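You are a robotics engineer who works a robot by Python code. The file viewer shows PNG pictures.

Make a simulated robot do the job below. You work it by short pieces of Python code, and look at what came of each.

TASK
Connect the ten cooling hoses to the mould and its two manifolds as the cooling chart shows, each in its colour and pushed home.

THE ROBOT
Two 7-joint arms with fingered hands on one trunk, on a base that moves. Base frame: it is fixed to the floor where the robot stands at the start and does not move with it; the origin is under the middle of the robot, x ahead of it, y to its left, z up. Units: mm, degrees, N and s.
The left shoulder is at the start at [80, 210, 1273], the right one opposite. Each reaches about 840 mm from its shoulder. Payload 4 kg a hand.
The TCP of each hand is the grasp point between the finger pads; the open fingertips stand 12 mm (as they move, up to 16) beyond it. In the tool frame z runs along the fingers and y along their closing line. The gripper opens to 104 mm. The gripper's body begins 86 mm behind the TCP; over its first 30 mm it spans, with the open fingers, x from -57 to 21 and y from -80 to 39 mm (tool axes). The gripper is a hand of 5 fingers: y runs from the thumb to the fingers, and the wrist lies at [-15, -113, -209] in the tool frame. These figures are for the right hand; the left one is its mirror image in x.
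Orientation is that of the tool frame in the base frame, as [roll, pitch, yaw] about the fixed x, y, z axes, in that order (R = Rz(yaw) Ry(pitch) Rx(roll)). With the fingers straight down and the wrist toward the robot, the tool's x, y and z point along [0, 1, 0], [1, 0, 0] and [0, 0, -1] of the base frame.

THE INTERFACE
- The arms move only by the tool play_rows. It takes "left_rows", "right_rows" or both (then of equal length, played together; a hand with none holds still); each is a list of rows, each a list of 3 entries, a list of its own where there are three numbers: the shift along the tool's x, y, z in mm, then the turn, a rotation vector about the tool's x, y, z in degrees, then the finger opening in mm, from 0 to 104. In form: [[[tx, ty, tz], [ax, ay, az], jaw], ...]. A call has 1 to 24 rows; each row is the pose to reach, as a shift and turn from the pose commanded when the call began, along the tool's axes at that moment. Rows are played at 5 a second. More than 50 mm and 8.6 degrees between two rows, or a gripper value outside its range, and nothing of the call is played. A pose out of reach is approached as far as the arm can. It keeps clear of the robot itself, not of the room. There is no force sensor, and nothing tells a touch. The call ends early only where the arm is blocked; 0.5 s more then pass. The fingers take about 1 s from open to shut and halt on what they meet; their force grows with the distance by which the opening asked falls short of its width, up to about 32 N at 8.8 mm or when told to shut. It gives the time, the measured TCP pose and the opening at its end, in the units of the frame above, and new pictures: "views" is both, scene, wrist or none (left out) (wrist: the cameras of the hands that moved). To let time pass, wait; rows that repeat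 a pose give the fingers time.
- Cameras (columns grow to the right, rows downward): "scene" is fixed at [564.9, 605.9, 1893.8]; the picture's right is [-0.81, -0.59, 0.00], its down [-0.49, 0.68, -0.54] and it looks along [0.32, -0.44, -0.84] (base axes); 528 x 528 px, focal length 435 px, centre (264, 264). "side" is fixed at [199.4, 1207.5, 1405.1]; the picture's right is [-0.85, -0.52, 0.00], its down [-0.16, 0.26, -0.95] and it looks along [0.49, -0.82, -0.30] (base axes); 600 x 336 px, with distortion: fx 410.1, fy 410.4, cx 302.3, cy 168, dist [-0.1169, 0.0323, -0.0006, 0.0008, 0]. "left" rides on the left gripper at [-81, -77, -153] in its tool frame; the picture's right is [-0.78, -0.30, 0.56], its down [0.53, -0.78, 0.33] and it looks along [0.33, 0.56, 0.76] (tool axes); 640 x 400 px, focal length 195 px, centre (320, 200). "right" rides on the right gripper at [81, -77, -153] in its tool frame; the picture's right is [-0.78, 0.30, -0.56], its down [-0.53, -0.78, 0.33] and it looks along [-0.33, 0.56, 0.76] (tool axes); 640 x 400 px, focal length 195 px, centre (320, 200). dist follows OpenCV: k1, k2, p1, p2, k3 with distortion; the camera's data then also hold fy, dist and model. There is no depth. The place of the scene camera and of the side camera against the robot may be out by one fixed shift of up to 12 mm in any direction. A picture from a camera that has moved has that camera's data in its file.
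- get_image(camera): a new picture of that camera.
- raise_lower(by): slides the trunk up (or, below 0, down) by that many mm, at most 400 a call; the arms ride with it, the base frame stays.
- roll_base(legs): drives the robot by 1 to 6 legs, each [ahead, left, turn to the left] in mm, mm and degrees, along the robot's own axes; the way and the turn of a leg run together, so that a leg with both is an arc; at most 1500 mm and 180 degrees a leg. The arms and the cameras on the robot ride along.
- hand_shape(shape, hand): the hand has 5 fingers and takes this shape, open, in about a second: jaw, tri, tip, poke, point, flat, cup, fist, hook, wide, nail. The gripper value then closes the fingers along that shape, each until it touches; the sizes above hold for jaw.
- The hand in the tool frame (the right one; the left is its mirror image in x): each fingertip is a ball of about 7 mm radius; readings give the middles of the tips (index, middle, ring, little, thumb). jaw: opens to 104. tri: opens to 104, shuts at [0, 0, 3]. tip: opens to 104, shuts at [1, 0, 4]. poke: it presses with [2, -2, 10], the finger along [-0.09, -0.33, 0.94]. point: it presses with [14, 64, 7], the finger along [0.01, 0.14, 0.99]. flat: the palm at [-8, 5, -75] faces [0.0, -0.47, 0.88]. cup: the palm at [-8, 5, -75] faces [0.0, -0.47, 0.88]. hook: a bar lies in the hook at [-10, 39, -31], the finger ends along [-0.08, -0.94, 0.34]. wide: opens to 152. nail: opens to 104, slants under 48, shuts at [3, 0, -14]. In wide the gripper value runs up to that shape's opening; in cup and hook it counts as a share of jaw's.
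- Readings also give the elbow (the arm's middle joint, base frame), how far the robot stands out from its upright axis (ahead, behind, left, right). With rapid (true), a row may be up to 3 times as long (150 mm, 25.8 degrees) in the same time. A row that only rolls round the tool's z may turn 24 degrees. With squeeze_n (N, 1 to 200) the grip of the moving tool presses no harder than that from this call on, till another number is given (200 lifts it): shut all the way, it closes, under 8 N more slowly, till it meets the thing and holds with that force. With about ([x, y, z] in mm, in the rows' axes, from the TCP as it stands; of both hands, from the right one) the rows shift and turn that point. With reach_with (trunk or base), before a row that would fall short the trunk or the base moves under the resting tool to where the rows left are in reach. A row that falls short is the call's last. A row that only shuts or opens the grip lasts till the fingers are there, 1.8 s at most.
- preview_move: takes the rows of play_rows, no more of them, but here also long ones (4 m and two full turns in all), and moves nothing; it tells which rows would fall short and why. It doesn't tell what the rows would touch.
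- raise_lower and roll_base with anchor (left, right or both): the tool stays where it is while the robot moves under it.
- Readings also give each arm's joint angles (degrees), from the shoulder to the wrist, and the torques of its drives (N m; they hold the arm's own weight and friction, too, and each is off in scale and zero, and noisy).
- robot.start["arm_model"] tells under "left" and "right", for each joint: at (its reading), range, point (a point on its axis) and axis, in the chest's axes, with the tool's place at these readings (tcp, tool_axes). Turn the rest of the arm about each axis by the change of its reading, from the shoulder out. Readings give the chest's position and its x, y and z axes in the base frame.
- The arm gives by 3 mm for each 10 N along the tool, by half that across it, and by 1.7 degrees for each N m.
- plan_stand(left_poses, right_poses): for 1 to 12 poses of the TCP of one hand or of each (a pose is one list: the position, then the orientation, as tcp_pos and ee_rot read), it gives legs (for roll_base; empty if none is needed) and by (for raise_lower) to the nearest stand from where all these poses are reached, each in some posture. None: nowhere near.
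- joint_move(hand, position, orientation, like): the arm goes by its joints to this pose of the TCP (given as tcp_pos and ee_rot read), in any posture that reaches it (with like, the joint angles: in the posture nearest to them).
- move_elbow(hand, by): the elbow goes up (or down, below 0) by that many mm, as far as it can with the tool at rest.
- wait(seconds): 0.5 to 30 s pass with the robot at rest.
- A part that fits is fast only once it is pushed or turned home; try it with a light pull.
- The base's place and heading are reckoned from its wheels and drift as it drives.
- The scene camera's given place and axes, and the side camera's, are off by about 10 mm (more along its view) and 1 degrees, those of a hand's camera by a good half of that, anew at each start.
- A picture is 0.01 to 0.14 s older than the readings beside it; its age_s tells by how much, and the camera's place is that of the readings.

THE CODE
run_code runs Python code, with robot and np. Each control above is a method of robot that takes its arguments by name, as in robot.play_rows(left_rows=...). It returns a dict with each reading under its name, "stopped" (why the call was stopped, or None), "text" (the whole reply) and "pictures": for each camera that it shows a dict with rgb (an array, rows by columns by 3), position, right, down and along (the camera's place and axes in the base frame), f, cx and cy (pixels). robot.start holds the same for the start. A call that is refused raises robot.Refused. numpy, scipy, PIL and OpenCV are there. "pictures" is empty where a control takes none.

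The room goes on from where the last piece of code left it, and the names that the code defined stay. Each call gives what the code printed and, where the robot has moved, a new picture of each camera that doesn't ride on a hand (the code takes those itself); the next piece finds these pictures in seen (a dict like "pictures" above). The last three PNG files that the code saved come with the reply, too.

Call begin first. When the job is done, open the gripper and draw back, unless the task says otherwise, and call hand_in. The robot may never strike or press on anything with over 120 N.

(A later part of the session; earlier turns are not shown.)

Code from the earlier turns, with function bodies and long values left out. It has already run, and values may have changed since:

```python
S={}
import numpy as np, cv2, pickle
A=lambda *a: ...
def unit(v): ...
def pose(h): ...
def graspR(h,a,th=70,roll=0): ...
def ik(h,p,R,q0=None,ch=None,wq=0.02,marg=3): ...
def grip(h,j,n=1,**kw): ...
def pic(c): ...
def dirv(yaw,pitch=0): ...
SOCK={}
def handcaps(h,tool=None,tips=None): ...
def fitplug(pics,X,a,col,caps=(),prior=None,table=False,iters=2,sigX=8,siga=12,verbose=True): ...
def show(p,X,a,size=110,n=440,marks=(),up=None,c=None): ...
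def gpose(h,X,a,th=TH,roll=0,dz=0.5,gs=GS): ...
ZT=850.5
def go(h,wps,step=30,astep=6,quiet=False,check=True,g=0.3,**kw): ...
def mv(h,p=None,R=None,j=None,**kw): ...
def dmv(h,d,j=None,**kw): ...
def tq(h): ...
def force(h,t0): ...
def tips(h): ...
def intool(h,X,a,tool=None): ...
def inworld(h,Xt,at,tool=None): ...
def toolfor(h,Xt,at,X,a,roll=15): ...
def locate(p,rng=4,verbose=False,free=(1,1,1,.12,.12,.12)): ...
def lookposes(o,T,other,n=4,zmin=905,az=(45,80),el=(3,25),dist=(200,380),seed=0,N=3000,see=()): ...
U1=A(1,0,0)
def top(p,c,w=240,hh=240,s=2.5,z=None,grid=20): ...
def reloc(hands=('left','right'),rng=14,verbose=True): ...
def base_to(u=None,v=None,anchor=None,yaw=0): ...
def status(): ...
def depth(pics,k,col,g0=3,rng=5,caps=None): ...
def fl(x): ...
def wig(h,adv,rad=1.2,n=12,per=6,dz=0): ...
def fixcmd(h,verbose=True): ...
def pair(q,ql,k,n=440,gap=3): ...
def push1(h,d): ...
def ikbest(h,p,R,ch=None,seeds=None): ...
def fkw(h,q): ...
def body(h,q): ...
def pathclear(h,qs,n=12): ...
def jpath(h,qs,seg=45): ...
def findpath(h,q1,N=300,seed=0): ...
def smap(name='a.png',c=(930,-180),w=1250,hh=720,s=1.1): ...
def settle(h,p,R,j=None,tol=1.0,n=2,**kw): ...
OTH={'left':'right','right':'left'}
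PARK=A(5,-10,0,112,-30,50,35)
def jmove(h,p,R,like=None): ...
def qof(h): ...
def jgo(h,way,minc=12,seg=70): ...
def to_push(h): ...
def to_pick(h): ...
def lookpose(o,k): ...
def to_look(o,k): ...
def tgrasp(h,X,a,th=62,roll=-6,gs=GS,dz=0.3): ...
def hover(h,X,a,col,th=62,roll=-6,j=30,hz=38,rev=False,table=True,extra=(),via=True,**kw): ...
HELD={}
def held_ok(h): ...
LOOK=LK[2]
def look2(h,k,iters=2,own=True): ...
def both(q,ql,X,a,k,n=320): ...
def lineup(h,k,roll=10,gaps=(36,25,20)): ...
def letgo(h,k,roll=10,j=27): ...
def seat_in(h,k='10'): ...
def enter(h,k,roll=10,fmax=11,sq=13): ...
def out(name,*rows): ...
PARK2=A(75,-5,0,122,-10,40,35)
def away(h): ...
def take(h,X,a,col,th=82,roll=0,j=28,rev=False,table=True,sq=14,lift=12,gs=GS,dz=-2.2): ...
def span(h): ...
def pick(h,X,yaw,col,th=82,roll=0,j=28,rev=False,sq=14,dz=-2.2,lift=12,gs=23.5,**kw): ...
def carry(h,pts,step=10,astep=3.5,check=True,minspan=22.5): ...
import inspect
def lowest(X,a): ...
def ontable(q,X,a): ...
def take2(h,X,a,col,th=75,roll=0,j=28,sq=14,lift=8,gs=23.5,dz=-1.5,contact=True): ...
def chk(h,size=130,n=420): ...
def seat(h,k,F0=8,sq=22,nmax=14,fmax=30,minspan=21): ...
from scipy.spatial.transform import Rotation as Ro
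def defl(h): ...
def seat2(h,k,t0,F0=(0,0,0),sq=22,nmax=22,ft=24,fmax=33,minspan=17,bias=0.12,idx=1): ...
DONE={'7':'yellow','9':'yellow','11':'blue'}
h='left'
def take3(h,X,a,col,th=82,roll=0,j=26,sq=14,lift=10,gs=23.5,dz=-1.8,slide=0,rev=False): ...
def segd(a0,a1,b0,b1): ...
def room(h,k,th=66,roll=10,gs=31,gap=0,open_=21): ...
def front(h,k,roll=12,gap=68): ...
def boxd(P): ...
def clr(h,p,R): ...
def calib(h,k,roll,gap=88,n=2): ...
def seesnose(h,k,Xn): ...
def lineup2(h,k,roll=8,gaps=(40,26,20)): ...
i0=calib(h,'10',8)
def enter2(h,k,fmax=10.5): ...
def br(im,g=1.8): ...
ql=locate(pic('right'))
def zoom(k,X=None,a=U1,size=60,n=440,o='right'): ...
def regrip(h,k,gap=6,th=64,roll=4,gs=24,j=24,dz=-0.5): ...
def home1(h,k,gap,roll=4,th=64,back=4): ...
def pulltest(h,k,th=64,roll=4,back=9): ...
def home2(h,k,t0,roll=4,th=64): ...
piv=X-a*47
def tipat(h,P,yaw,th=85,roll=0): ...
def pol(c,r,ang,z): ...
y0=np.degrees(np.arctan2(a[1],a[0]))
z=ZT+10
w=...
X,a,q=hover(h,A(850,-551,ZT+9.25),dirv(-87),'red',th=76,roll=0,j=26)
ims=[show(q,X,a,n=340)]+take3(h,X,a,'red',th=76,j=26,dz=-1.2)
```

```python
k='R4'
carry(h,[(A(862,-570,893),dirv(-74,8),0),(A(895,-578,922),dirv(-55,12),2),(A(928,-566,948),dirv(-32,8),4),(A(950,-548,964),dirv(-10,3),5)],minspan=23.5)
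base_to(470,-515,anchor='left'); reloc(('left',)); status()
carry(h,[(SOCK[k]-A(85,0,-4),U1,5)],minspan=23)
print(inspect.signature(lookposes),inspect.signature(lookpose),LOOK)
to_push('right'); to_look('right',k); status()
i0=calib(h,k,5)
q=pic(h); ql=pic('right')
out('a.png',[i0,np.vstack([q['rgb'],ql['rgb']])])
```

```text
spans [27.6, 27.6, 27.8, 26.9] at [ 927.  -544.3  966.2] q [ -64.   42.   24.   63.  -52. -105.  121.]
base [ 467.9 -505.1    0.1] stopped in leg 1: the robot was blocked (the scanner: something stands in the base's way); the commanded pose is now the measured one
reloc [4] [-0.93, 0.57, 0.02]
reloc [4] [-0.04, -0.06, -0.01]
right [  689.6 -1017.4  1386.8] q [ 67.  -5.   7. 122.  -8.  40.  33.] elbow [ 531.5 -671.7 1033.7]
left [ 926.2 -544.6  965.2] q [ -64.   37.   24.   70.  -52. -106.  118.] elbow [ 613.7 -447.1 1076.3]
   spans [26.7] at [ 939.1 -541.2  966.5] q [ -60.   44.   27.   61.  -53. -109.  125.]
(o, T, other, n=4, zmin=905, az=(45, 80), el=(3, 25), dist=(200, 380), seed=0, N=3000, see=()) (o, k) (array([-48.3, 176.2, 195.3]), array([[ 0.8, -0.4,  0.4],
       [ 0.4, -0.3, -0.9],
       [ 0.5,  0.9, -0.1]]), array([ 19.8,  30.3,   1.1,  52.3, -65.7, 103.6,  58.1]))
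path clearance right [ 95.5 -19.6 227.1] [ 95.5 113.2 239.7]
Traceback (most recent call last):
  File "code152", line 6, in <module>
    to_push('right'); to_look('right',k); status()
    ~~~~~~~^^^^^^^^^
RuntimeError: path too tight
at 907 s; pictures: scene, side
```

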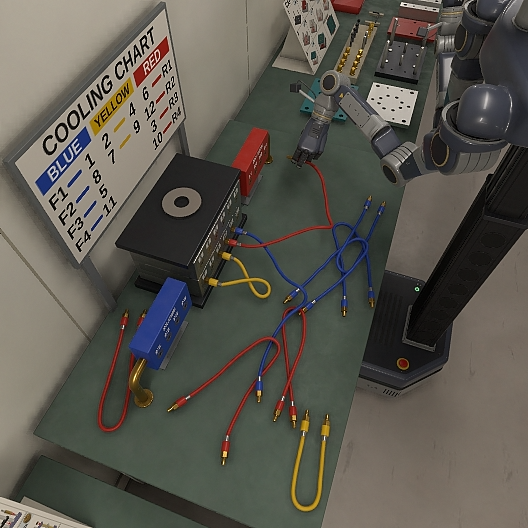

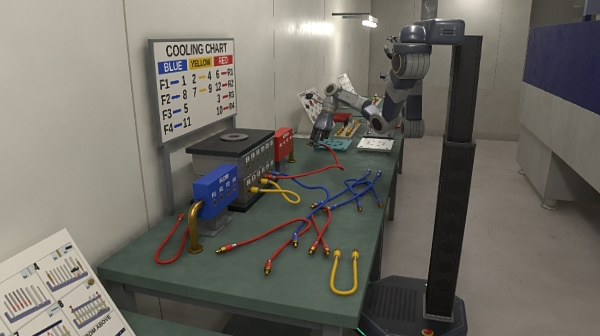

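```python
o='right'
print(lookpose(o,k)); print('PARK',PARK,PARK2); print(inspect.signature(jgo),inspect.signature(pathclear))
lp=lookpose(o,k); r=ik(o,lp[0],lp[1],q0=LOOK[2]); print(r)
```

```text
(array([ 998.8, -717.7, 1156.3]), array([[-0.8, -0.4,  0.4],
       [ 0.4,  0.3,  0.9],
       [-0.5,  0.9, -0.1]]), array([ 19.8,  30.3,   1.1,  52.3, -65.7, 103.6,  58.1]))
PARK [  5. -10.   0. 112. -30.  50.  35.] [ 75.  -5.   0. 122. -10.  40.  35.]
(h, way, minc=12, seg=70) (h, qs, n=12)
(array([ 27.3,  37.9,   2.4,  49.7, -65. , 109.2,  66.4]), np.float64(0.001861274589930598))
at 907 s; pictures: none, as the robot has not moved
```

```python
qg=r[0]; q0=qof(o)
for name,way in [('direct',[qg]),('mid',[A(60,20,0,85,-45,85,50),qg]),('mid2',[A(55,35,2,55,-60,100,60),qg])]:
    print(name,pathclear(o,[q0]+way))
```

```text
direct [ 91.6  71.7 239.7]
mid [ 91.5  71.7 239.7]
mid2 [ 91.6  71.7 239.7]
at 907 s; pictures: none, as the robot has not moved
```

```python
def look_at(o,k):
    lp=lookpose(o,k); qg,e=ik(o,lp[0],lp[1],q0=LOOK[2])
    if e>1: raise RuntimeError('look pose out of reach %.1f'%e)
    for way in ([qg],[A(60,20,0,85,-45,85,50),qg],[PARK,qg]):
        c=pathclear(o,[qof(o)]+way)
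        if min(c)>20: return jgo(o,way,seg=90)
    raise RuntimeError('no route %s'%c)
def unlook(o):
    for way in ([PARK2],[A(60,20,0,85,-45,85,50),PARK2],[PARK,PARK2]):
        c=pathclear(o,[qof(o)]+way)
        if min(c)>20: return jgo(o,way,seg=90)
    raise RuntimeError('no route %s'%c)
look_at(o,k); status()
i0=calib(h,k,5)
q=pic(h); ql=pic('right')
out('a.png',[i0,np.vstack([q['rgb'],ql['rgb']])])
```

```text
right [1002.5 -718.5 1155.4] q [ 29.  38.  -1.  49. -63. 109.  66.] elbow [ 696.8 -797.5 1081.5]
left [ 938.5 -541.4  966.8] q [ -60.   44.   27.   62.  -53. -109.  124.] elbow [ 638.6 -466.8 1102.1]
   spans [26.7] at [ 934.2 -541.3  967. ] q [ -61.   43.   27.   62.  -53. -110.  124.]
   R4 gap 87.1 tip dv -1.5 dz 3.5 yaw -2.4 pitch 1.3 | th 77 side -4 w 13.8 lab 4/3
   spans [25.8] at [ 938.8 -541.   969.8] q [ -59.   46.   27.   59.  -53. -111.  126.]
   R4 gap 84.8 tip dv 0.5 dz 5.2 yaw 0.4 pitch -0.2 | th 77 side -4 w 14.0 lab 4/3
at 911 s; pictures: scene, side, a.png
```

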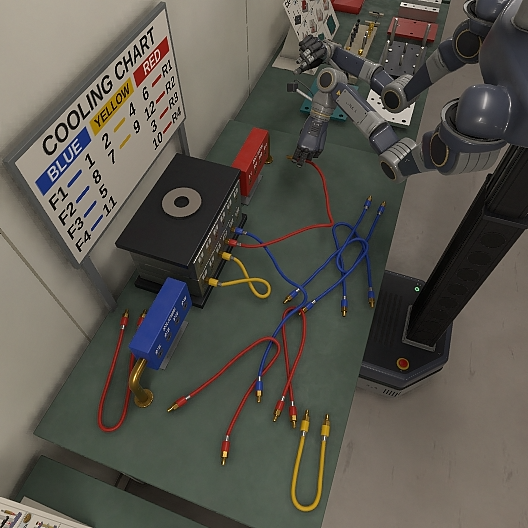

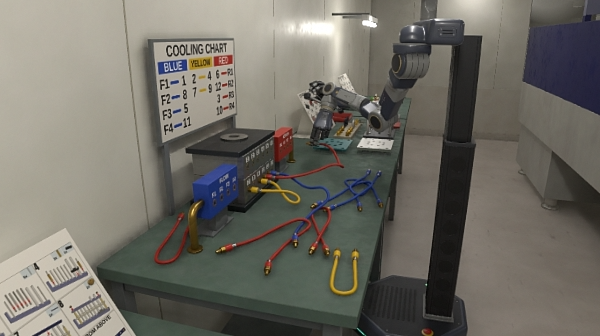

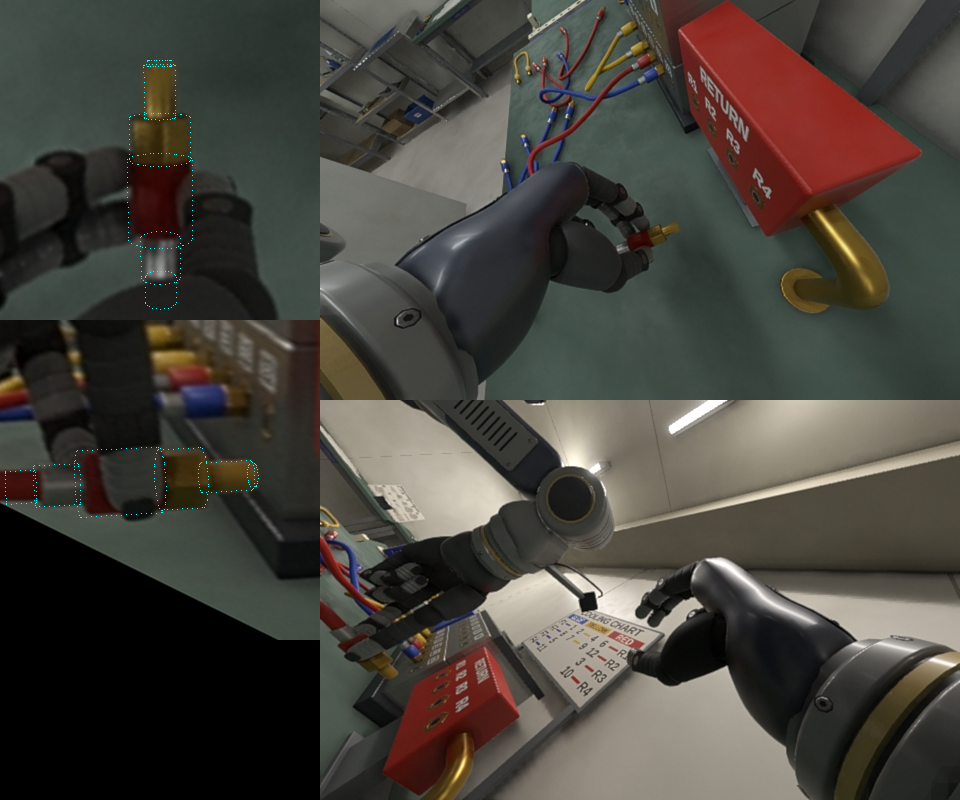

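```python
def lineup3(h,k,roll=5,g=20.5):
    o=OTH[h]; Xt,at,col=HELD[h]
    p,R=toolfor(h,Xt,at,SOCK[k]-A(48,0,0),U1,roll); mv(h,p,R,step=10,astep=3,g=0,quiet=True)
    X0,a0=inworld(h,Xt,at)
    if seesnose(h,k,X0+a0*22):
        X,a,Xt1,at1,q,ql=look2(h,k,1); dX=np.linalg.norm(Xt1-Xt); da=np.degrees(np.arccos(min(1,at1@at)))
        if dX<3 and da<5: Xt=(Xt+Xt1)/2; at=unit(at+at1); HELD[h]=(Xt,at,col)
        else: print('   fit rejected',dX,da)
    p,R=toolfor(h,Xt,at,SOCK[k]-A(g+2,0,0),U1,roll); mv(h,p,R,step=8,astep=3,g=0,quiet=True)
    for it in range(4):
        X,a=inworld(h,Xt,at); e=SOCK[k]-A(g-15.5,0,0)-(X+a*15.5)
        if np.abs(e[1:]).max()<.8 and abs(e[0])<2.5: break
        push1(h,e*.75)
    X,a=inworld(h,Xt,at); print('   tip',X+a*15.5-SOCK[k],'span %.1f'%span(h))
    return zooms(h,k,X,a)
def zooms(h,k,X,a,n=400):
    ql=locate(pic(OTH[h])); q=locate(pic(h)); c=SOCK[k]-A(16,0,0)
    return [br(show(ql,SOCK[k]-A(300,0,0),a,64,n,[SOCK[k]],c=c,up=(0,0,1)),1.6),br(show(ql,X,a,64,n,[SOCK[k]],c=c,up=(0,0,1)),1.6),br(show(q,X,a,64,n,[SOCK[k]],c=c,up=(1,0,0)),1.6)]
out('a.png',lineup3(h,k))
```

```text
R4 gap 47.2 tip dv 1.2 dz 0.0 yaw 2.1 pitch -1.2 | th 76 side -2 w 14.0 lab 0/3
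   tip [-5.5  0.3 -0.2] span 26.6
at 915 s; pictures: scene, side, a.png
```

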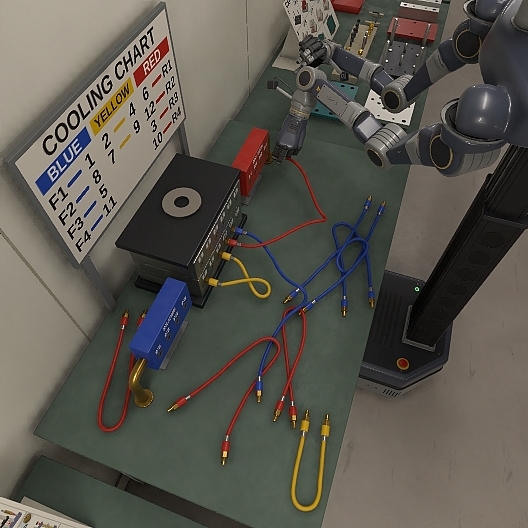

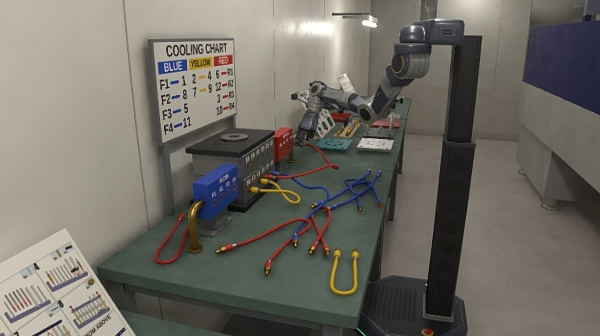

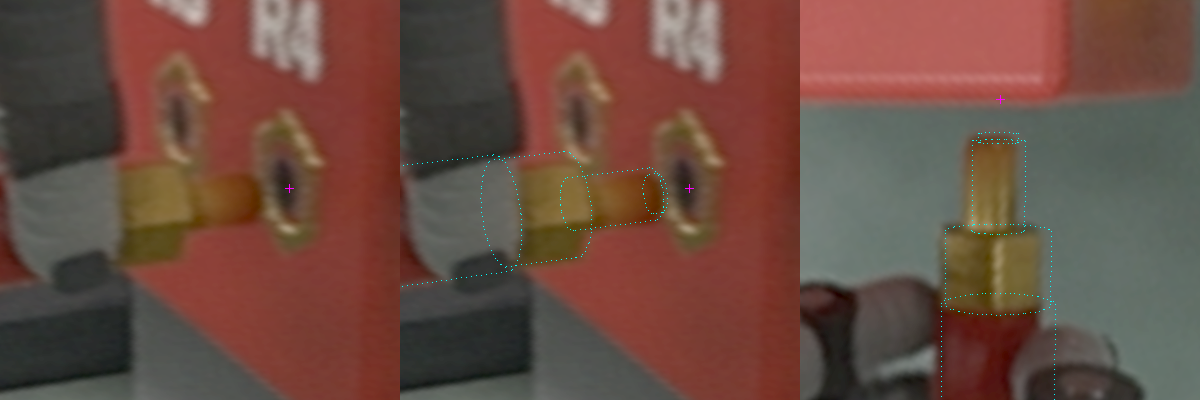

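```python
def trim(h,dv=0,dz=0):
    # the plug really lies (dv,dz) from where the model has it
    Xt,at,col=HELD[h]; X,a=inworld(h,Xt,at); HELD[h]=intool(h,X+A(0,dv,dz),a)+(col,)
trim(h,0.6,-0.8)
d,im=enter2(h,k); X,a=inworld(h,*HELD[h][:2]); out('a.png',zooms(h,k,SOCK[k]-A(6,0,0),U1))
```

```text
enter 19:F[0, 0, 0] s27 17:F[0, -1, 0] s27 14:F[1, 0, 0] s27 14:F[4, 0, 1] s27 14:F[6, 0, 0] s27 12:F[10, -1, 0] s27 11:F[11, -1, -1] s27
   depth [15.0, 7.2]
at 920 s; pictures: scene, side, a.png
```

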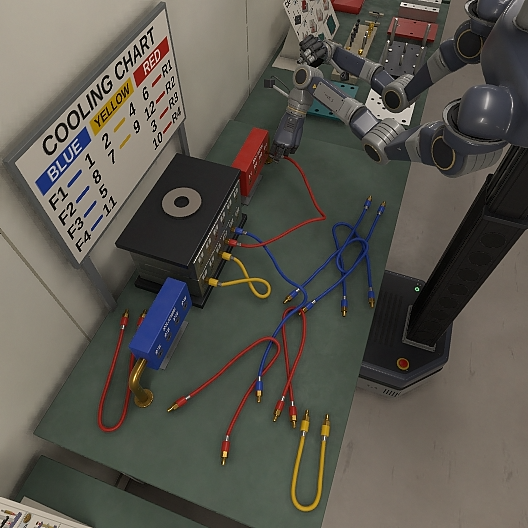

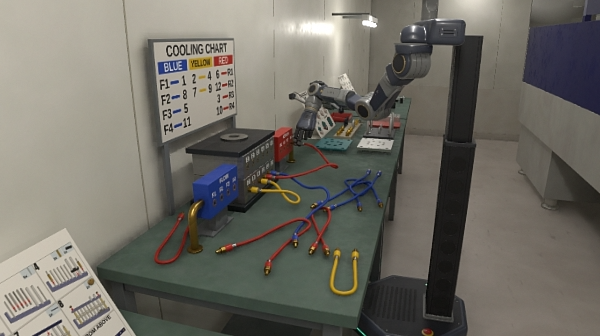

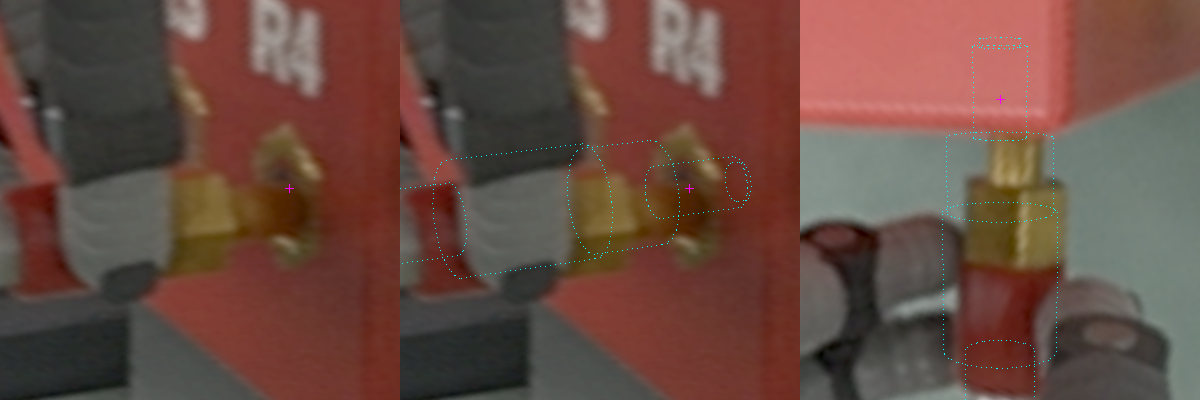

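```python
X,a=inworld(h,*HELD[h][:2]); print('pressed tip',X+a*15.5-SOCK[k],defl(h))
push1(h,[-9,0,0])
X,a=inworld(h,*HELD[h][:2]); print('tip',X+a*15.5-SOCK[k],defl(h))
out('a.png',zooms(h,k,X,a))
```

```text
pressed tip [ 4.8 -0.4 -0.1] (array([-3.9,  0.5,  0.9]), array([-0. ,  0.6, -0. ]))
tip [-0.1  0.1 -0.9] (array([ 0.2,  1.1, -0.3]), array([-0.2,  0.1, -0.1]))
at 921 s; pictures: scene, side, a.png
```

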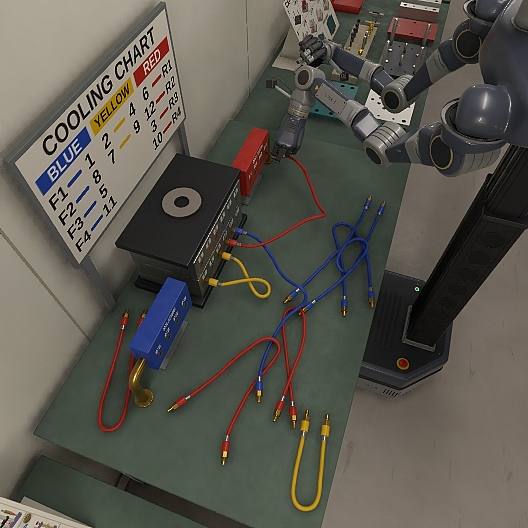

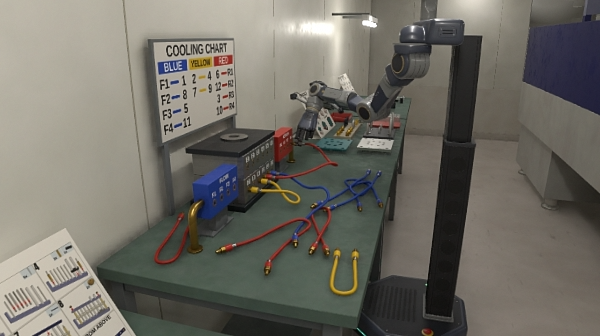

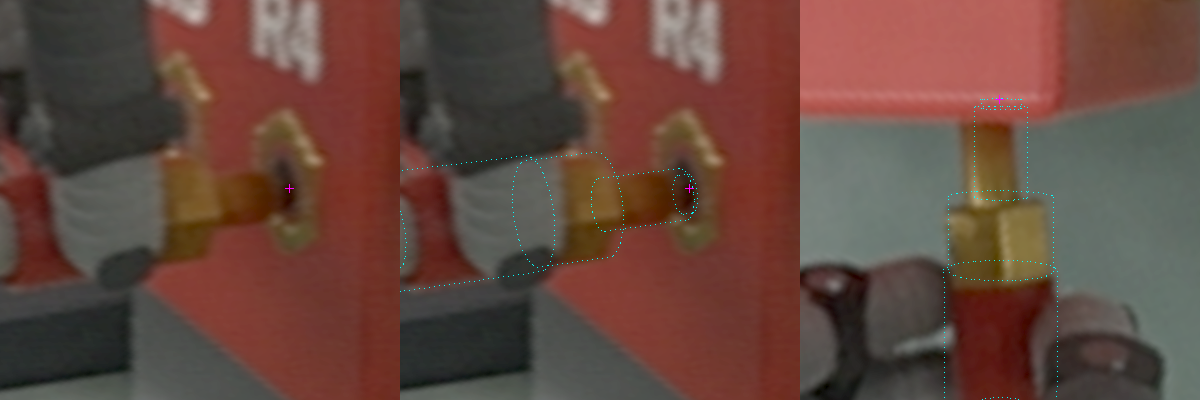

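```python
def enter3(h,k,offs=None,fmax=10.5,rim=12.6):
    Xt,at,col=HELD[h]; sd=-1 if h=='left' else 1
    offs=offs or [(0,0),(0,1.7),(1.6*sd,0.4),(-1.6*sd,0.4),(0,-1.6),(1.8*sd,2.2),(-1.8*sd,2.2),(1.8*sd,-1.6),(-1.8*sd,-1.6)]
    def st():
        X,a=inworld(h,Xt,at); return SOCK[k][0]-X[0],(X+a*15.5-SOCK[k])[1:]
    s0=span(h); inside=False
    for of in offs:
        of=A(of)
        for it in range(5):
            gap,tp=st(); e=of-tp
            if np.abs(e).max()<.7 and 16.5<gap<20: break
            push1(h,[np.clip(gap-18,-7,3)*.9,e[0]*.7*(gap>15),e[1]*.7*(gap>15)])
        t0=tq(h); log=[]
        for i in range(9):
            gap,tp=st(); e=np.clip((of-tp)*.5,-.8,.8)*(gap>14)
            push1(h,[1.6,e[0],e[1]]); F=force(h,t0); gap,tp=st(); log.append('%.1f(%.1f,%.1f)F%.0f'%(gap,tp[0],tp[1],F[0]))
            if F[0]>3.8 or gap<rim-1.5: break
        print('   try',of,' '.join(log))
        if gap<rim: inside=True; break
        if span(h)<min(22,s0-2.5): break
    if not inside: push1(h,[-5,0,0]); print('   NOT IN'); return None
    log=[]
    for i in range(12):
        lat=np.clip(-0.25*F[1:],-1,1)*(np.abs(F[1:])>1.2)
        push1(h,[2,lat[0],lat[1]]); F=force(h,t0); gap,tp=st(); log.append('%.0f:F%s s%.0f'%(gap,F.round(0).astype(int).tolist(),span(h)))
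        if F[0]>fmax or gap<3.5 or span(h)<min(22,s0-2.5): break
    print('   enter',' '.join(log)); return gap
trim(h,1.4,-0.2)
g=enter3(h,k); out('a.png',zooms(h,k,SOCK[k]-A(6,0,0),U1))
```

```text
try [0. 0.] 14.3(-0.1,0.7)F1 14.0(0.4,1.2)F0 12.5(0.1,0.1)F1 12.0(0.2,0.6)F2 11.0(0.7,-0.1)F3
   enter 10:F[4, -2, 0] s27 7:F[6, -2, 0] s27 7:F[9, -2, -1] s27 5:F[7, -2, 0] s28 3:F[8, -2, 0] s28
at 929 s; pictures: scene, side, a.png
```

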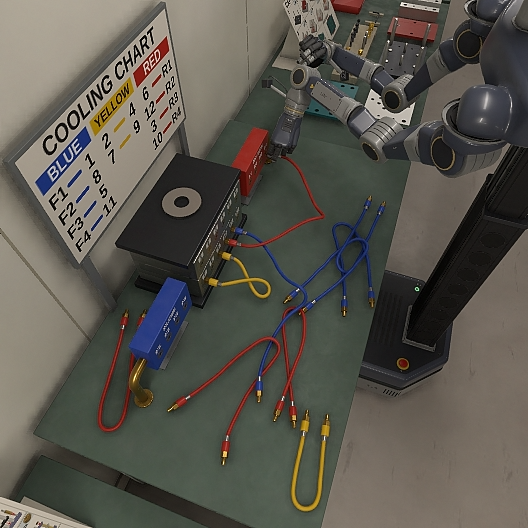

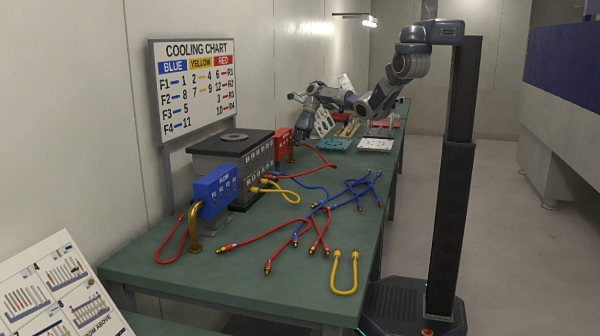

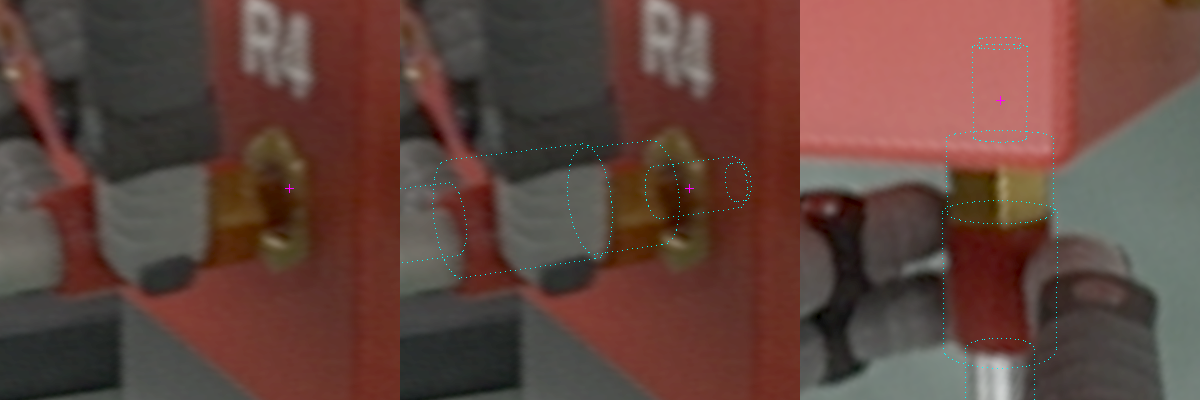

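```python
print({k_:(type(v).__name__) for k_,v in locate(ql).items()})
LK={}
def axes(p): return np.array([p['right'],p['down'],p['along']],float).T
def lockcam(o,p=None):
    raw=p if p is not None else pic(o); loc=locate(raw); Rc=axes(loc)@axes(raw).T; LK[o]=(Rc,A(loc['position'])-Rc@A(raw['position']))
    print('   lock',o,A(loc['position'])-A(raw['position']),np.degrees(Ro.from_matrix(Rc).as_rotvec()))
def lpic(o):
    p=dict(pic(o))
    if o not in LK: return locate(p)
    Rc,t=LK[o]
    for n in('right','down','along'): p[n]=Rc@A(p[n])
    p['position']=Rc@A(p['position'])+t
    if 'tool' in p and p['tool'] is not None: p['tool']=(Rc@p['tool'][0]+t,Rc@p['tool'][1])
    return p
lockcam('right',ql)
def zooms(h,k,X,a,n=400):
    ql=lpic(OTH[h]); q=locate(pic(h)); c=SOCK[k]-A(16,0,0)
    return [br(show(ql,SOCK[k]-A(300,0,0),a,64,n,[SOCK[k]],c=c,up=(0,0,1)),1.6),br(show(ql,X,a,64,n,[SOCK[k]],c=c,up=(0,0,1)),1.6),br(show(q,X,a,64,n,[SOCK[k]],c=c,up=(1,0,0)),1.6)]
def home1(h,k,gap,roll=4,th=64,back=4):
    col=HELD[h][2]; push1(h,[-back,0,0]); grip(h,17); grip(h,24)
    Xt,at=regrip(h,k,gap=gap,gs=31,dz=-1.0,roll=roll,th=th); HELD[h]=(Xt,at,col)
    t0=tq(h); grip(h,0,n=2,squeeze_n=14); ql=lpic(OTH[h]); q=locate(pic(h)); print('   span',span(h),tips(h),force(h,t0),fl(depth([ql,q],k,col,5,6)))
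    Xs=SOCK[k]-A(gap,0,0)
    return t0,[br(show(ql,Xs,U1,100,400,[SOCK[k]],c=Xs-A(25,0,0),up=(0,0,1)),1.4),br(show(q,Xs,U1,100,400,[SOCK[k]],c=Xs-A(25,0,0),up=(1,0,0)),1.4)]
t0,ims=home1(h,k,6.5); out('a.png',ims)
```

```text
{'position': 'ndarray', 'right': 'ndarray', 'down': 'ndarray', 'along': 'ndarray', 'f': 'float', 'cx': 'float', 'cy': 'float', 'age_s': 'float', 'rgb': 'ndarray', 'odo': 'tuple', 'tool': 'tuple', 'nom': 'tuple', 'cam': 'str', 'corr': 'ndarray', 'nlab': 'int'}
   lock right [0.9 0.2 1.6] [-0.  -0.1 -0.1]
   regrip off [0. 0. 0.] err [ 0.2 -0.4  1.6]
   span 24.9 [[-8.2, 14.6, 3.2], [8.6, 14.0, 2.7], [-0.3, -10.6, 2.0]] [-1.   0.9 -1.3] [[2.5, 9.2], [5.0, 7.0]]
at 936 s; pictures: scene, side, a.png
```

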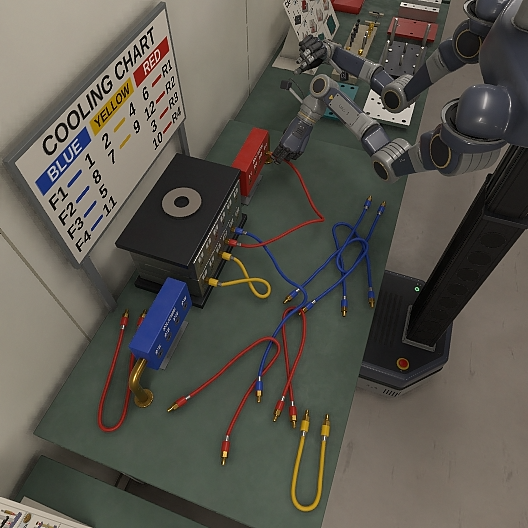

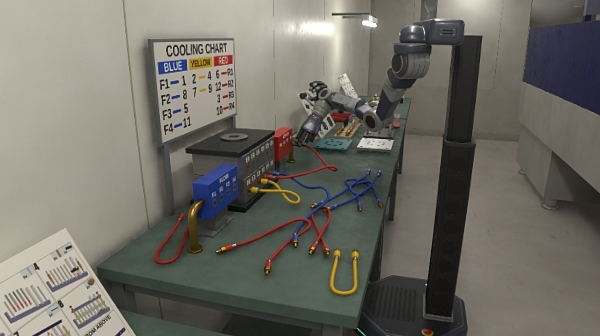

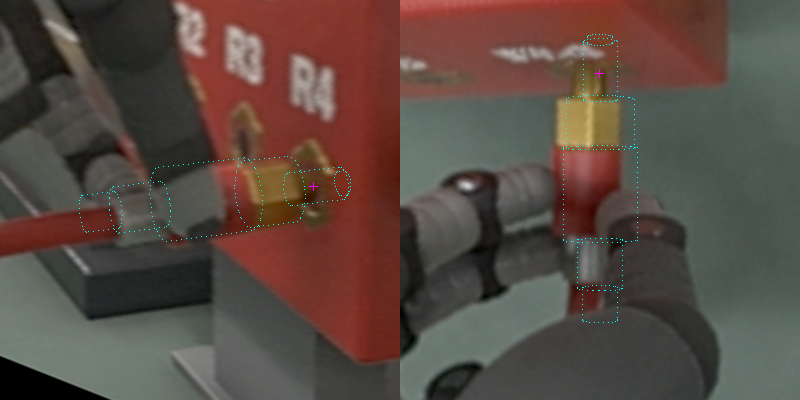

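```python
def seat2(h,k,t0,F0=(0,0,0),sq=22,nmax=24,ft=24,fmax=33,minspan=17,bias=0.12,idx=1):
    col=HELD[h][2]; o=OTH[h]; grip(h,0,squeeze_n=sq); ok=0; log=[]; side=-1 if h=='left' else 1
    F=force(h,t0)+A(F0); wig=[(0,-1),(0,1),(side,0),(-side,0)]; w=0; woff=np.zeros(2)
    for i in range(nmax):
        lat=np.clip(-0.3*(F[1:]-A(side*bias*max(F[0],0),0)-woff),-1.5,1.5)
        ax=2. if F[0]<ft-6 else (1.2 if F[0]<ft else 0)
        if ok: ax=1.2 if F[0]<ft else 0
        if ax==0: woff=A(wig[w%4])*2.5; lat=lat+A(wig[w%4])*0.8; w+=1; ft+=0.7
        push1(h,[ax,lat[0],lat[1]]); F=force(h,t0)+A(F0); ql=lpic(o); d=depth([ql],k,col,4,6)[0][idx]
        log.append('%.1f:F%s s%.0f t%.0f'%(d,F.round(0).astype(int).tolist(),span(h),tips(h)[2][0]))
        if d<=1.8: ok+=1
        if (ok>=2 and F[0]>17) or ok>=4 or F[0]>fmax or span(h)<minspan or abs(tips(h)[2][0])>9: break
    print('   seat',' | '.join(log)); return d,F,ql
def pulltest(h,k,th=64,roll=4,back=9):
    col=HELD[h][2]; o=OTH[h]
    push1(h,[-back,0,0]); grip(h,16); grip(h,24)
    push1(h,[8,0,0]) if False else None
    regrip(h,k,gap=0.5,gs=23,dz=-1.0,th=th,roll=roll); t0=tq(h); grip(h,0,n=2,squeeze_n=16); log=[]; n=0
    for i in range(7):
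        push1(h,[-2,0,0]); n+=1; F=force(h,t0); log.append('F%s'%F.round(0).astype(int).tolist())
        if F[0]<-10.5: break
    print('   pull',' '.join(log),'span %.1f'%span(h))
    push1(h,[2*n-1,0,0]); grip(h,18); grip(h,24)
    dmv(h,[-14,0,26],step=8,g=0,quiet=True)
    q=locate(pic(h)); ql=locate(pic(o)); g=fl(depth([ql,q],k,col,2,5)); print('   gap',g,'labels',ql['nlab'],q['nlab'])
    if np.median(g)<1.6: DONE[k]=col
    Xs=SOCK[k]
    return [br(show(ql,Xs,U1,100,360,[SOCK[k]],c=Xs-A(25,0,0),up=(0,0,1)),1.4),br(show(q,Xs,U1,100,360,[SOCK[k]],c=Xs-A(25,0,0),up=(1,0,0)),1.4)]
def regrip(h,k,gap=6,th=64,roll=4,gs=24,j=24,dz=-0.5):
    col=HELD[h][2]; Xs=SOCK[k]-A(gap,0,0); p,R=gpose(h,Xs,U1,th=th,roll=roll,dz=dz,gs=gs)
    mv(h,p+OFF[h],R,j,step=6,astep=4,g=0,quiet=True)
    # where the plug is, as the hand's own camera (with the robot's own pose reading) has it
    q=pic(h); X1,a1=fitplug([q],Xs+OFF[h],U1,col,caps=handcaps(h),iters=1,sigX=3,siga=3,verbose=False)
    c=X1-a1*23; ray=unit(c-A(q['position'])); c=c+ray*(Xs[2]+OFF[h][2]-c[2])/ray[2]; off=c-(Xs-U1*23)
    if np.abs(off).max()>5.5: print('   odd',off); off=OFF[h]
    for it in range(3):
        e=p+off-pose(h)[0]
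        if np.abs(e).max()<1.2: break
        push1(h,e*.7)
    OFF[h]=off*A(0,1,1)
    print('   regrip off',off,'err',e)
    return intool(h,Xs+off,U1)
OFF={'left':A(0,2.5,0),'right':A(0,0,0)}
def home2(h,k,t0,roll=4,th=64):
    d,F,ql=seat2(h,k,t0)
    if d<=2.0: return pulltest(h,k,th=th,roll=roll,back=0.42*F[0])
    print('NOT HOME'); push1(h,[-0.4*F[0],0,0]); Xs=SOCK[k]-A(d,0,0); q=locate(pic(h))
    return [br(show(ql,Xs,U1,100,400,[SOCK[k]],c=Xs-A(25,0,0),up=(0,0,1)),1.4),br(show(q,Xs,U1,100,400,[SOCK[k]],c=Xs-A(25,0,0),up=(1,0,0)),1.4)]
out('a.png',home2(h,k,t0))
```

```text
seat 9.0:F[4, 0, -1] s23 t1 | 9.5:F[9, -1, -3] s22 t1 | 9.8:F[12, -1, -2] s21 t3 | 9.2:F[14, -1, -2] s21 t-0 | 9.8:F[19, -3, -2] s21 t-0 | 9.5:F[18, -2, -2] s20 t2 | 9.8:F[21, -2, -3] s21 t3 | 8.8:F[20, -3, -2] s19 t3 | 8.8:F[21, -2, -2] s19 t3 | 8.8:F[23, -3, -2] s20 t3 | 7.5:F[22, -3, -2] s20 t3 | 7.0:F[4, -3, -4] s17 t0 | 8.0:F[2, -2, -2] s17 t0
NOT HOME
at 944 s; pictures: scene, side, a.png
```

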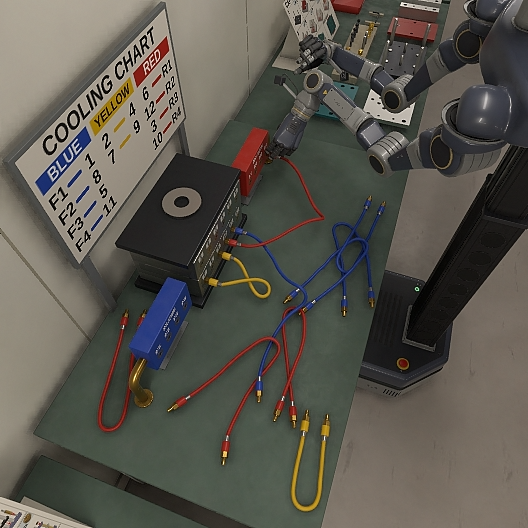

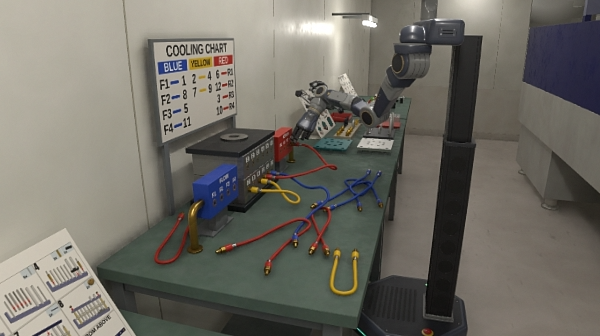

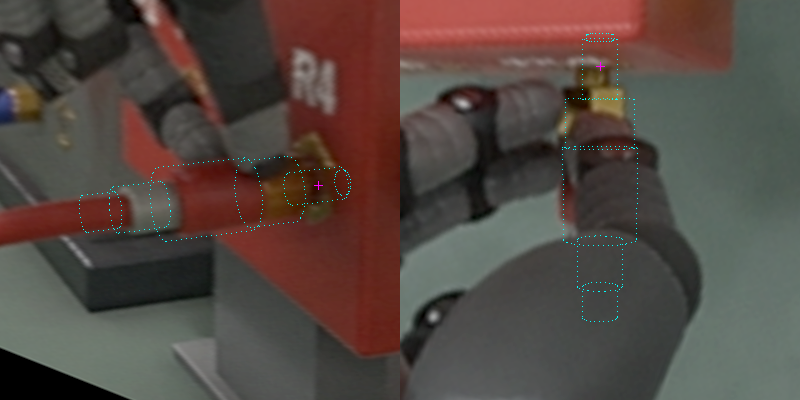

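```python
def seat2(h,k,t0,F0=(0,0,0),sq=22,nmax=24,ft=24,fmax=33,minspan=18,bias=0.12,idx=1):
    col=HELD[h][2]; o=OTH[h]; grip(h,0,squeeze_n=sq); ok=0; log=[]; side=-1 if h=='left' else 1
    F=force(h,t0)+A(F0); wig=[(0,-1),(0,1),(side,0),(-side,0)]; w=0; cum=np.zeros(2); wo=np.zeros(2); Fm=0
    for i in range(nmax):
        e=F[1:]-A(side*bias*max(F[0],0),-0.05*max(F[0],0)); e=np.sign(e)*np.maximum(np.abs(e)-0.7,0)
        new=np.clip(cum-0.3*e,[-3.5,-1.8],[3.5,1.5]); lat=new-cum; cum=new
        ax=2. if F[0]<ft-6 else (1.2 if F[0]<ft else 0)
        if ok: ax=1.2 if F[0]<ft else 0
        if ax==0: wn=A(wig[w%4])*1.4; lat=lat+wn-wo; wo=wn; w+=1; ft+=0.7
        push1(h,[ax,lat[0],lat[1]]); F=force(h,t0)+A(F0); ql=lpic(o); d=depth([ql],k,col,4,6)[0][idx]; Fm=max(Fm,F[0])
        log.append('%.1f:F%s s%.0f t%.0f'%(d,F.round(0).astype(int).tolist(),span(h),tips(h)[2][0]))
        if d<=1.8: ok+=1
        if (ok>=2 and F[0]>17) or ok>=4 or F[0]>fmax or span(h)<minspan or abs(tips(h)[2][0])>9 or F[0]<Fm-12: break
    print('   seat',' | '.join(log),'cum',cum); return d,F,ql
def home1(h,k,gap,roll=4,th=64,back=4,dz=-2.0):
    col=HELD[h][2]
    if back: push1(h,[-back,0,0])
    grip(h,17); grip(h,24)
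    Xt,at=regrip(h,k,gap=gap,gs=31,dz=dz,roll=roll,th=th); HELD[h]=(Xt,at,col)
    t0=tq(h); grip(h,0,n=2,squeeze_n=14); ql=lpic(OTH[h]); q=locate(pic(h)); print('   span',span(h),tips(h),force(h,t0),fl(depth([ql,q],k,col,5,6)))
    Xs=SOCK[k]-A(gap,0,0)
    return t0,[br(show(ql,Xs,U1,100,400,[SOCK[k]],c=Xs-A(25,0,0),up=(0,0,1)),1.4),br(show(q,Xs,U1,100,400,[SOCK[k]],c=Xs-A(25,0,0),up=(1,0,0)),1.4)]
grip(h,26); dmv(h,[-14,0,0],step=6,g=0,quiet=True,check=False)
lockcam('right')
t0,ims=home1(h,k,5.5,back=0); out('a.png',ims)
```

```text
lock right [ 1.7 -0.3  0.7] [-0.  -0.  -0.1]
   regrip off [1.1 1.5 0. ] err [ 0.6 -1.2  1.1]
   span 26.0 [[-7.3, 12.5, 3.8], [9.4, 11.5, 4.1], [0.5, -14.0, 3.0]] [-1.8  0.6  0.1] [[5.0, 5.0], [3.2, 5.0]]
at 952 s; pictures: scene, side, a.png
```

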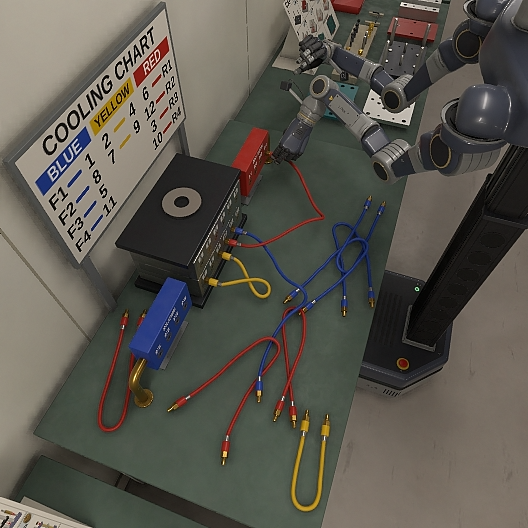

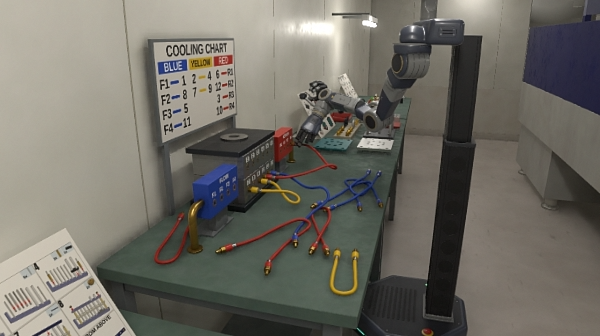

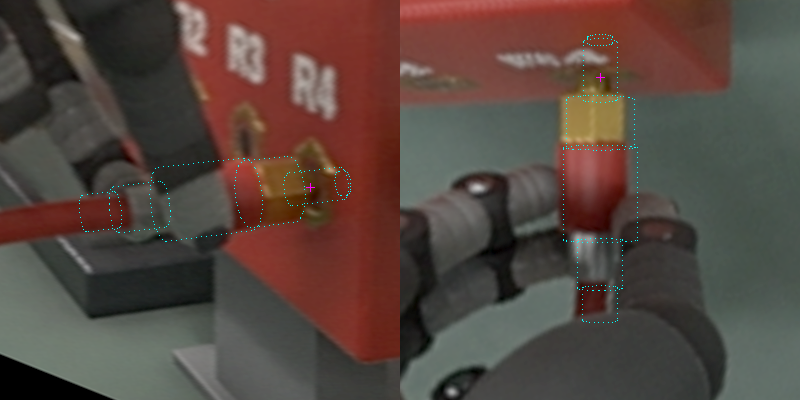

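```python
out('a.png',home2(h,k,t0)); print(DONE)
```

```text
seat 6.2:F[3, 1, 0] s24 t1 | 6.8:F[6, 0, -1] s24 t1 | 6.5:F[11, 0, -2] s24 t2 | 6.2:F[16, -2, -1] s24 t1 | 6.0:F[19, -2, -1] s24 t2 | 6.2:F[21, -2, -2] s24 t2 | 6.2:F[23, -1, -1] s24 t3 | 6.5:F[24, -3, -2] s24 t3 | 6.0:F[25, -4, -5] s24 t3 | 5.5:F[24, -4, 0] s24 t3 | 2.0:F[20, -4, -1] s24 t4 | 1.2:F[18, -1, 1] s24 t4 | 3.0:F[22, -2, 0] s24 t4 | 2.5:F[25, -4, -1] s24 t4 | 2.8:F[27, -3, 0] s24 t4 | 1.0:F[26, -5, -3] s24 t4 cum [-0.1  0.7]
   regrip off [1.1 2.4 0. ] err [ 1.  -1.1  0. ]
   pull F[-5, 1, 0] F[-8, 0, 1] F[-9, 0, 1] F[-12, 1, 0] span 26.2
   gap [[1.0, 1.8], [-1.0, 0.5]] labels 2 0
{'7': 'yellow', '9': 'yellow', '11': 'blue', '10': 'red', 'R4': 'red'}
at 971 s; pictures: scene, side, a.png
```

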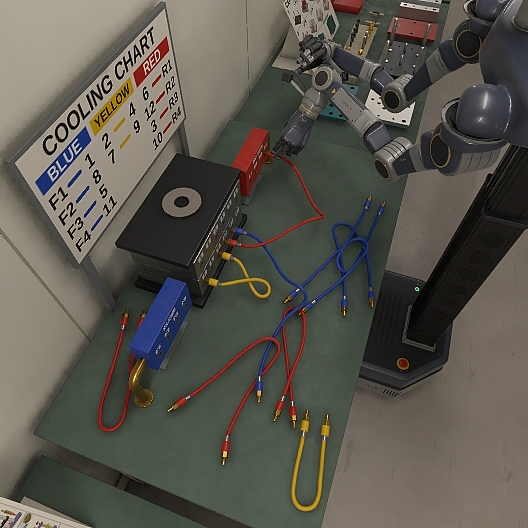

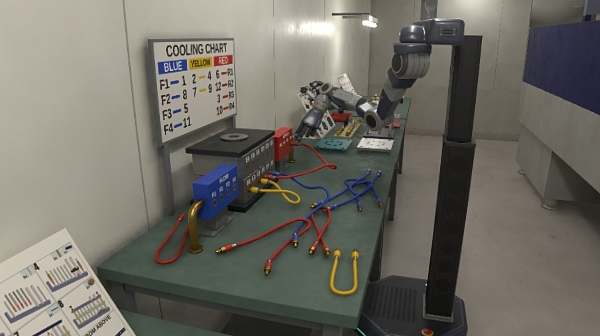

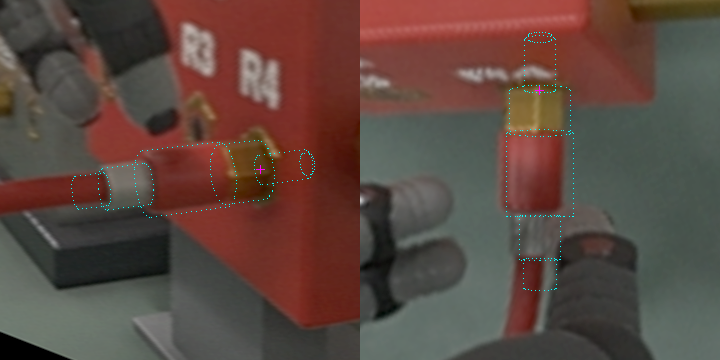

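```python
dmv(h,[-40,0,40],g=0,quiet=True)
unlook('right'); LK.clear()
mv(h,A(880,-520,1060),graspR(h,dirv(-60),75,0),26,quiet=True)
smap('a.png')
```

```text
at 977 s; pictures: scene, side, a.png
```

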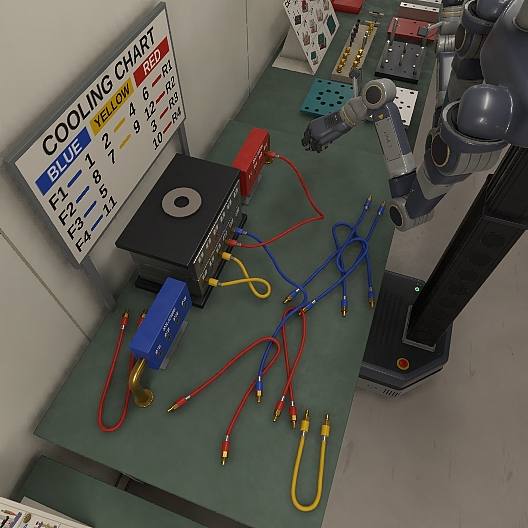

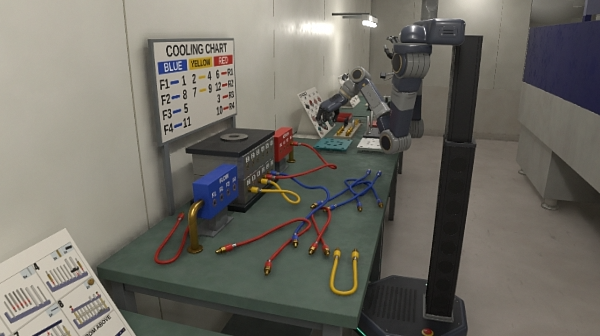

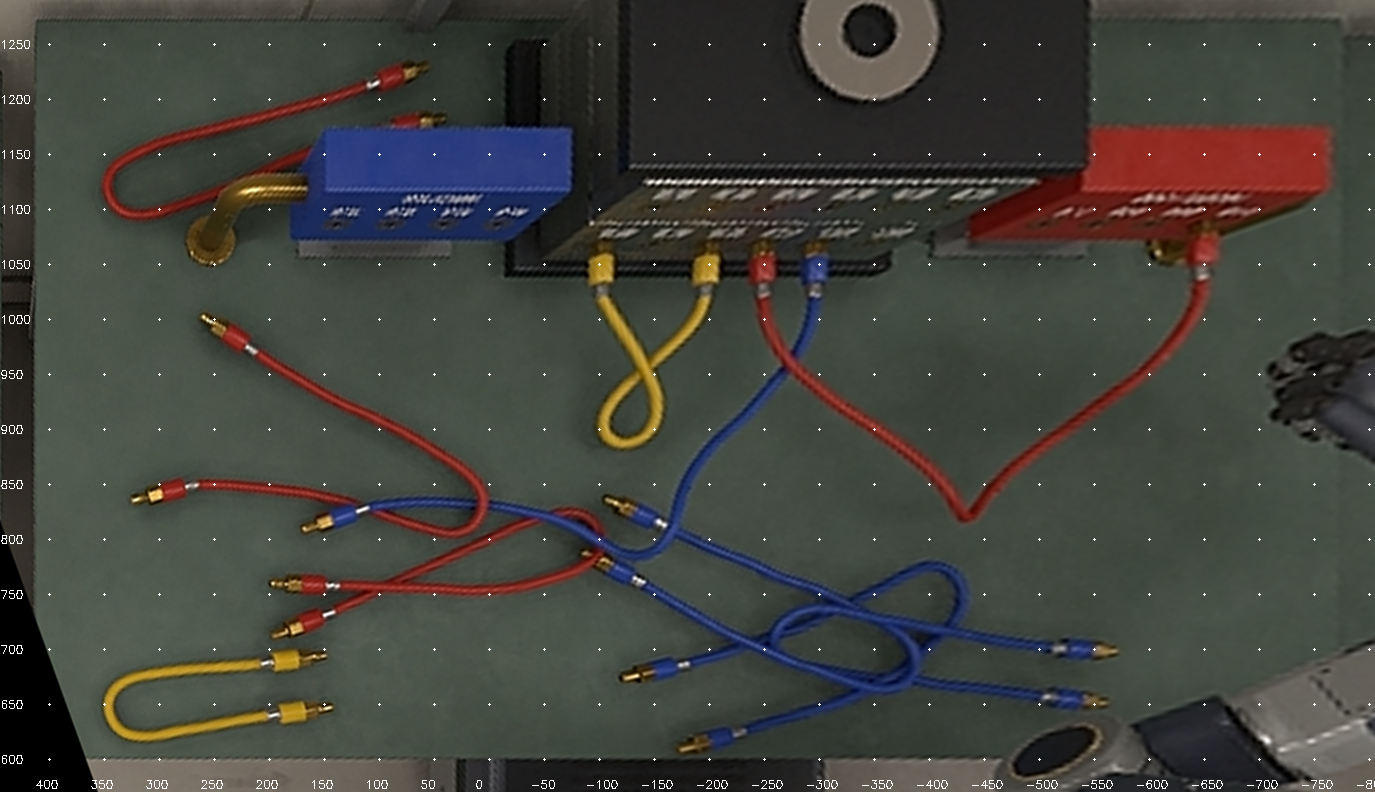

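```python
base_to(400,-300)
to_push('left'); away('left'); status()
to_push('right'); to_pick('right'); status()
h='right'; print(S['right_shape'],S['right_gripper_width'])
```

```text
base [ 402.7 -296.9   -0.4] None
!! jmove left None 0.8 [-79. -37.  61. 128.   0. -51. 107.] [  5. -12.   0. 128.  10. -55.  60.]
right [ 622.8 -809.4 1386.9] q [ 72.  -5.   3. 122. -10.  40.  34.] elbow [ 471.6 -463.4 1031.9]
left [ 624.7  213.8 1389.4] q [ 68.  -5.   7. 122.  -9.  40.  34.] elbow [ 469.  -128.7 1031.7]
right [ 837.  -548.5 1051.3] q [ 14. -10.   2. 130.   6. -70.  54.] elbow [ 415.6 -490.3 1035.5]
left [ 625.5  214.2 1389. ] q [ 68.  -5.   7. 122.  -9.  40.  34.] elbow [ 468.6 -128.8 1034.8]
tri 26.1
at 1000 s; pictures: scene, side
```

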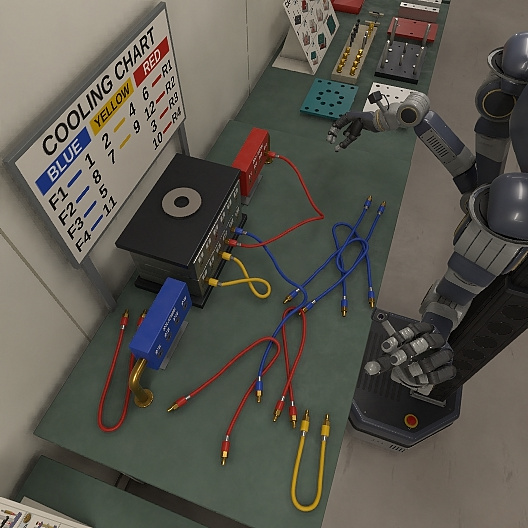

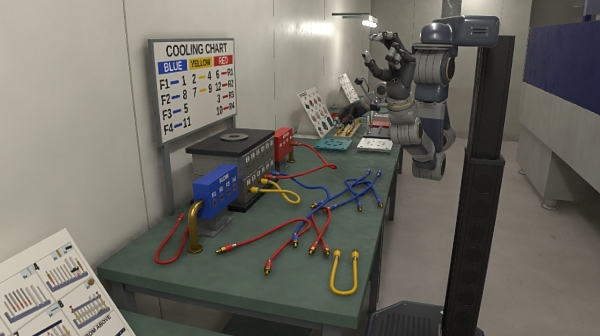

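```python
mv(h,A(800,-450,1040),graspR(h,dirv(80),76,0),26,quiet=True)
base_to(380,100); reloc((h,)); status()
X,a,q=hover(h,A(760,182,ZT+9.25),dirv(92),'red',th=77,roll=0,j=26)
print(X,a,qof(h))
out('a.png',[show(q,X,a,size=130,n=400),q['rgb']])
```

```text
base [378.2 107.1  -0.5] None
reloc [16] [1.53, 1.7, 0.31]
reloc [16] [-0.0, 0.0, 0.01]
right [ 774.5  -48.9 1038.3] q [  2.  -1.  -5. 131.   3. -91.  19.] elbow [ 436.6 -105.7 1030.3]
left [ 599.4  617.6 1388. ] q [ 68.  -5.   7. 122.  -8.  40.  33.] elbow [ 443.3  270.2 1033.2]
plug [759.8 184.2 859.4] yaw 87.6 pitch -1.0 cost 957.7
[759.8 184.2 859.8] [ 0.  1. -0.] [-20.1   0.2 -25.8  99.8 -18.3 -65.2  50.7]
at 1009 s; pictures: scene, side, a.png
```

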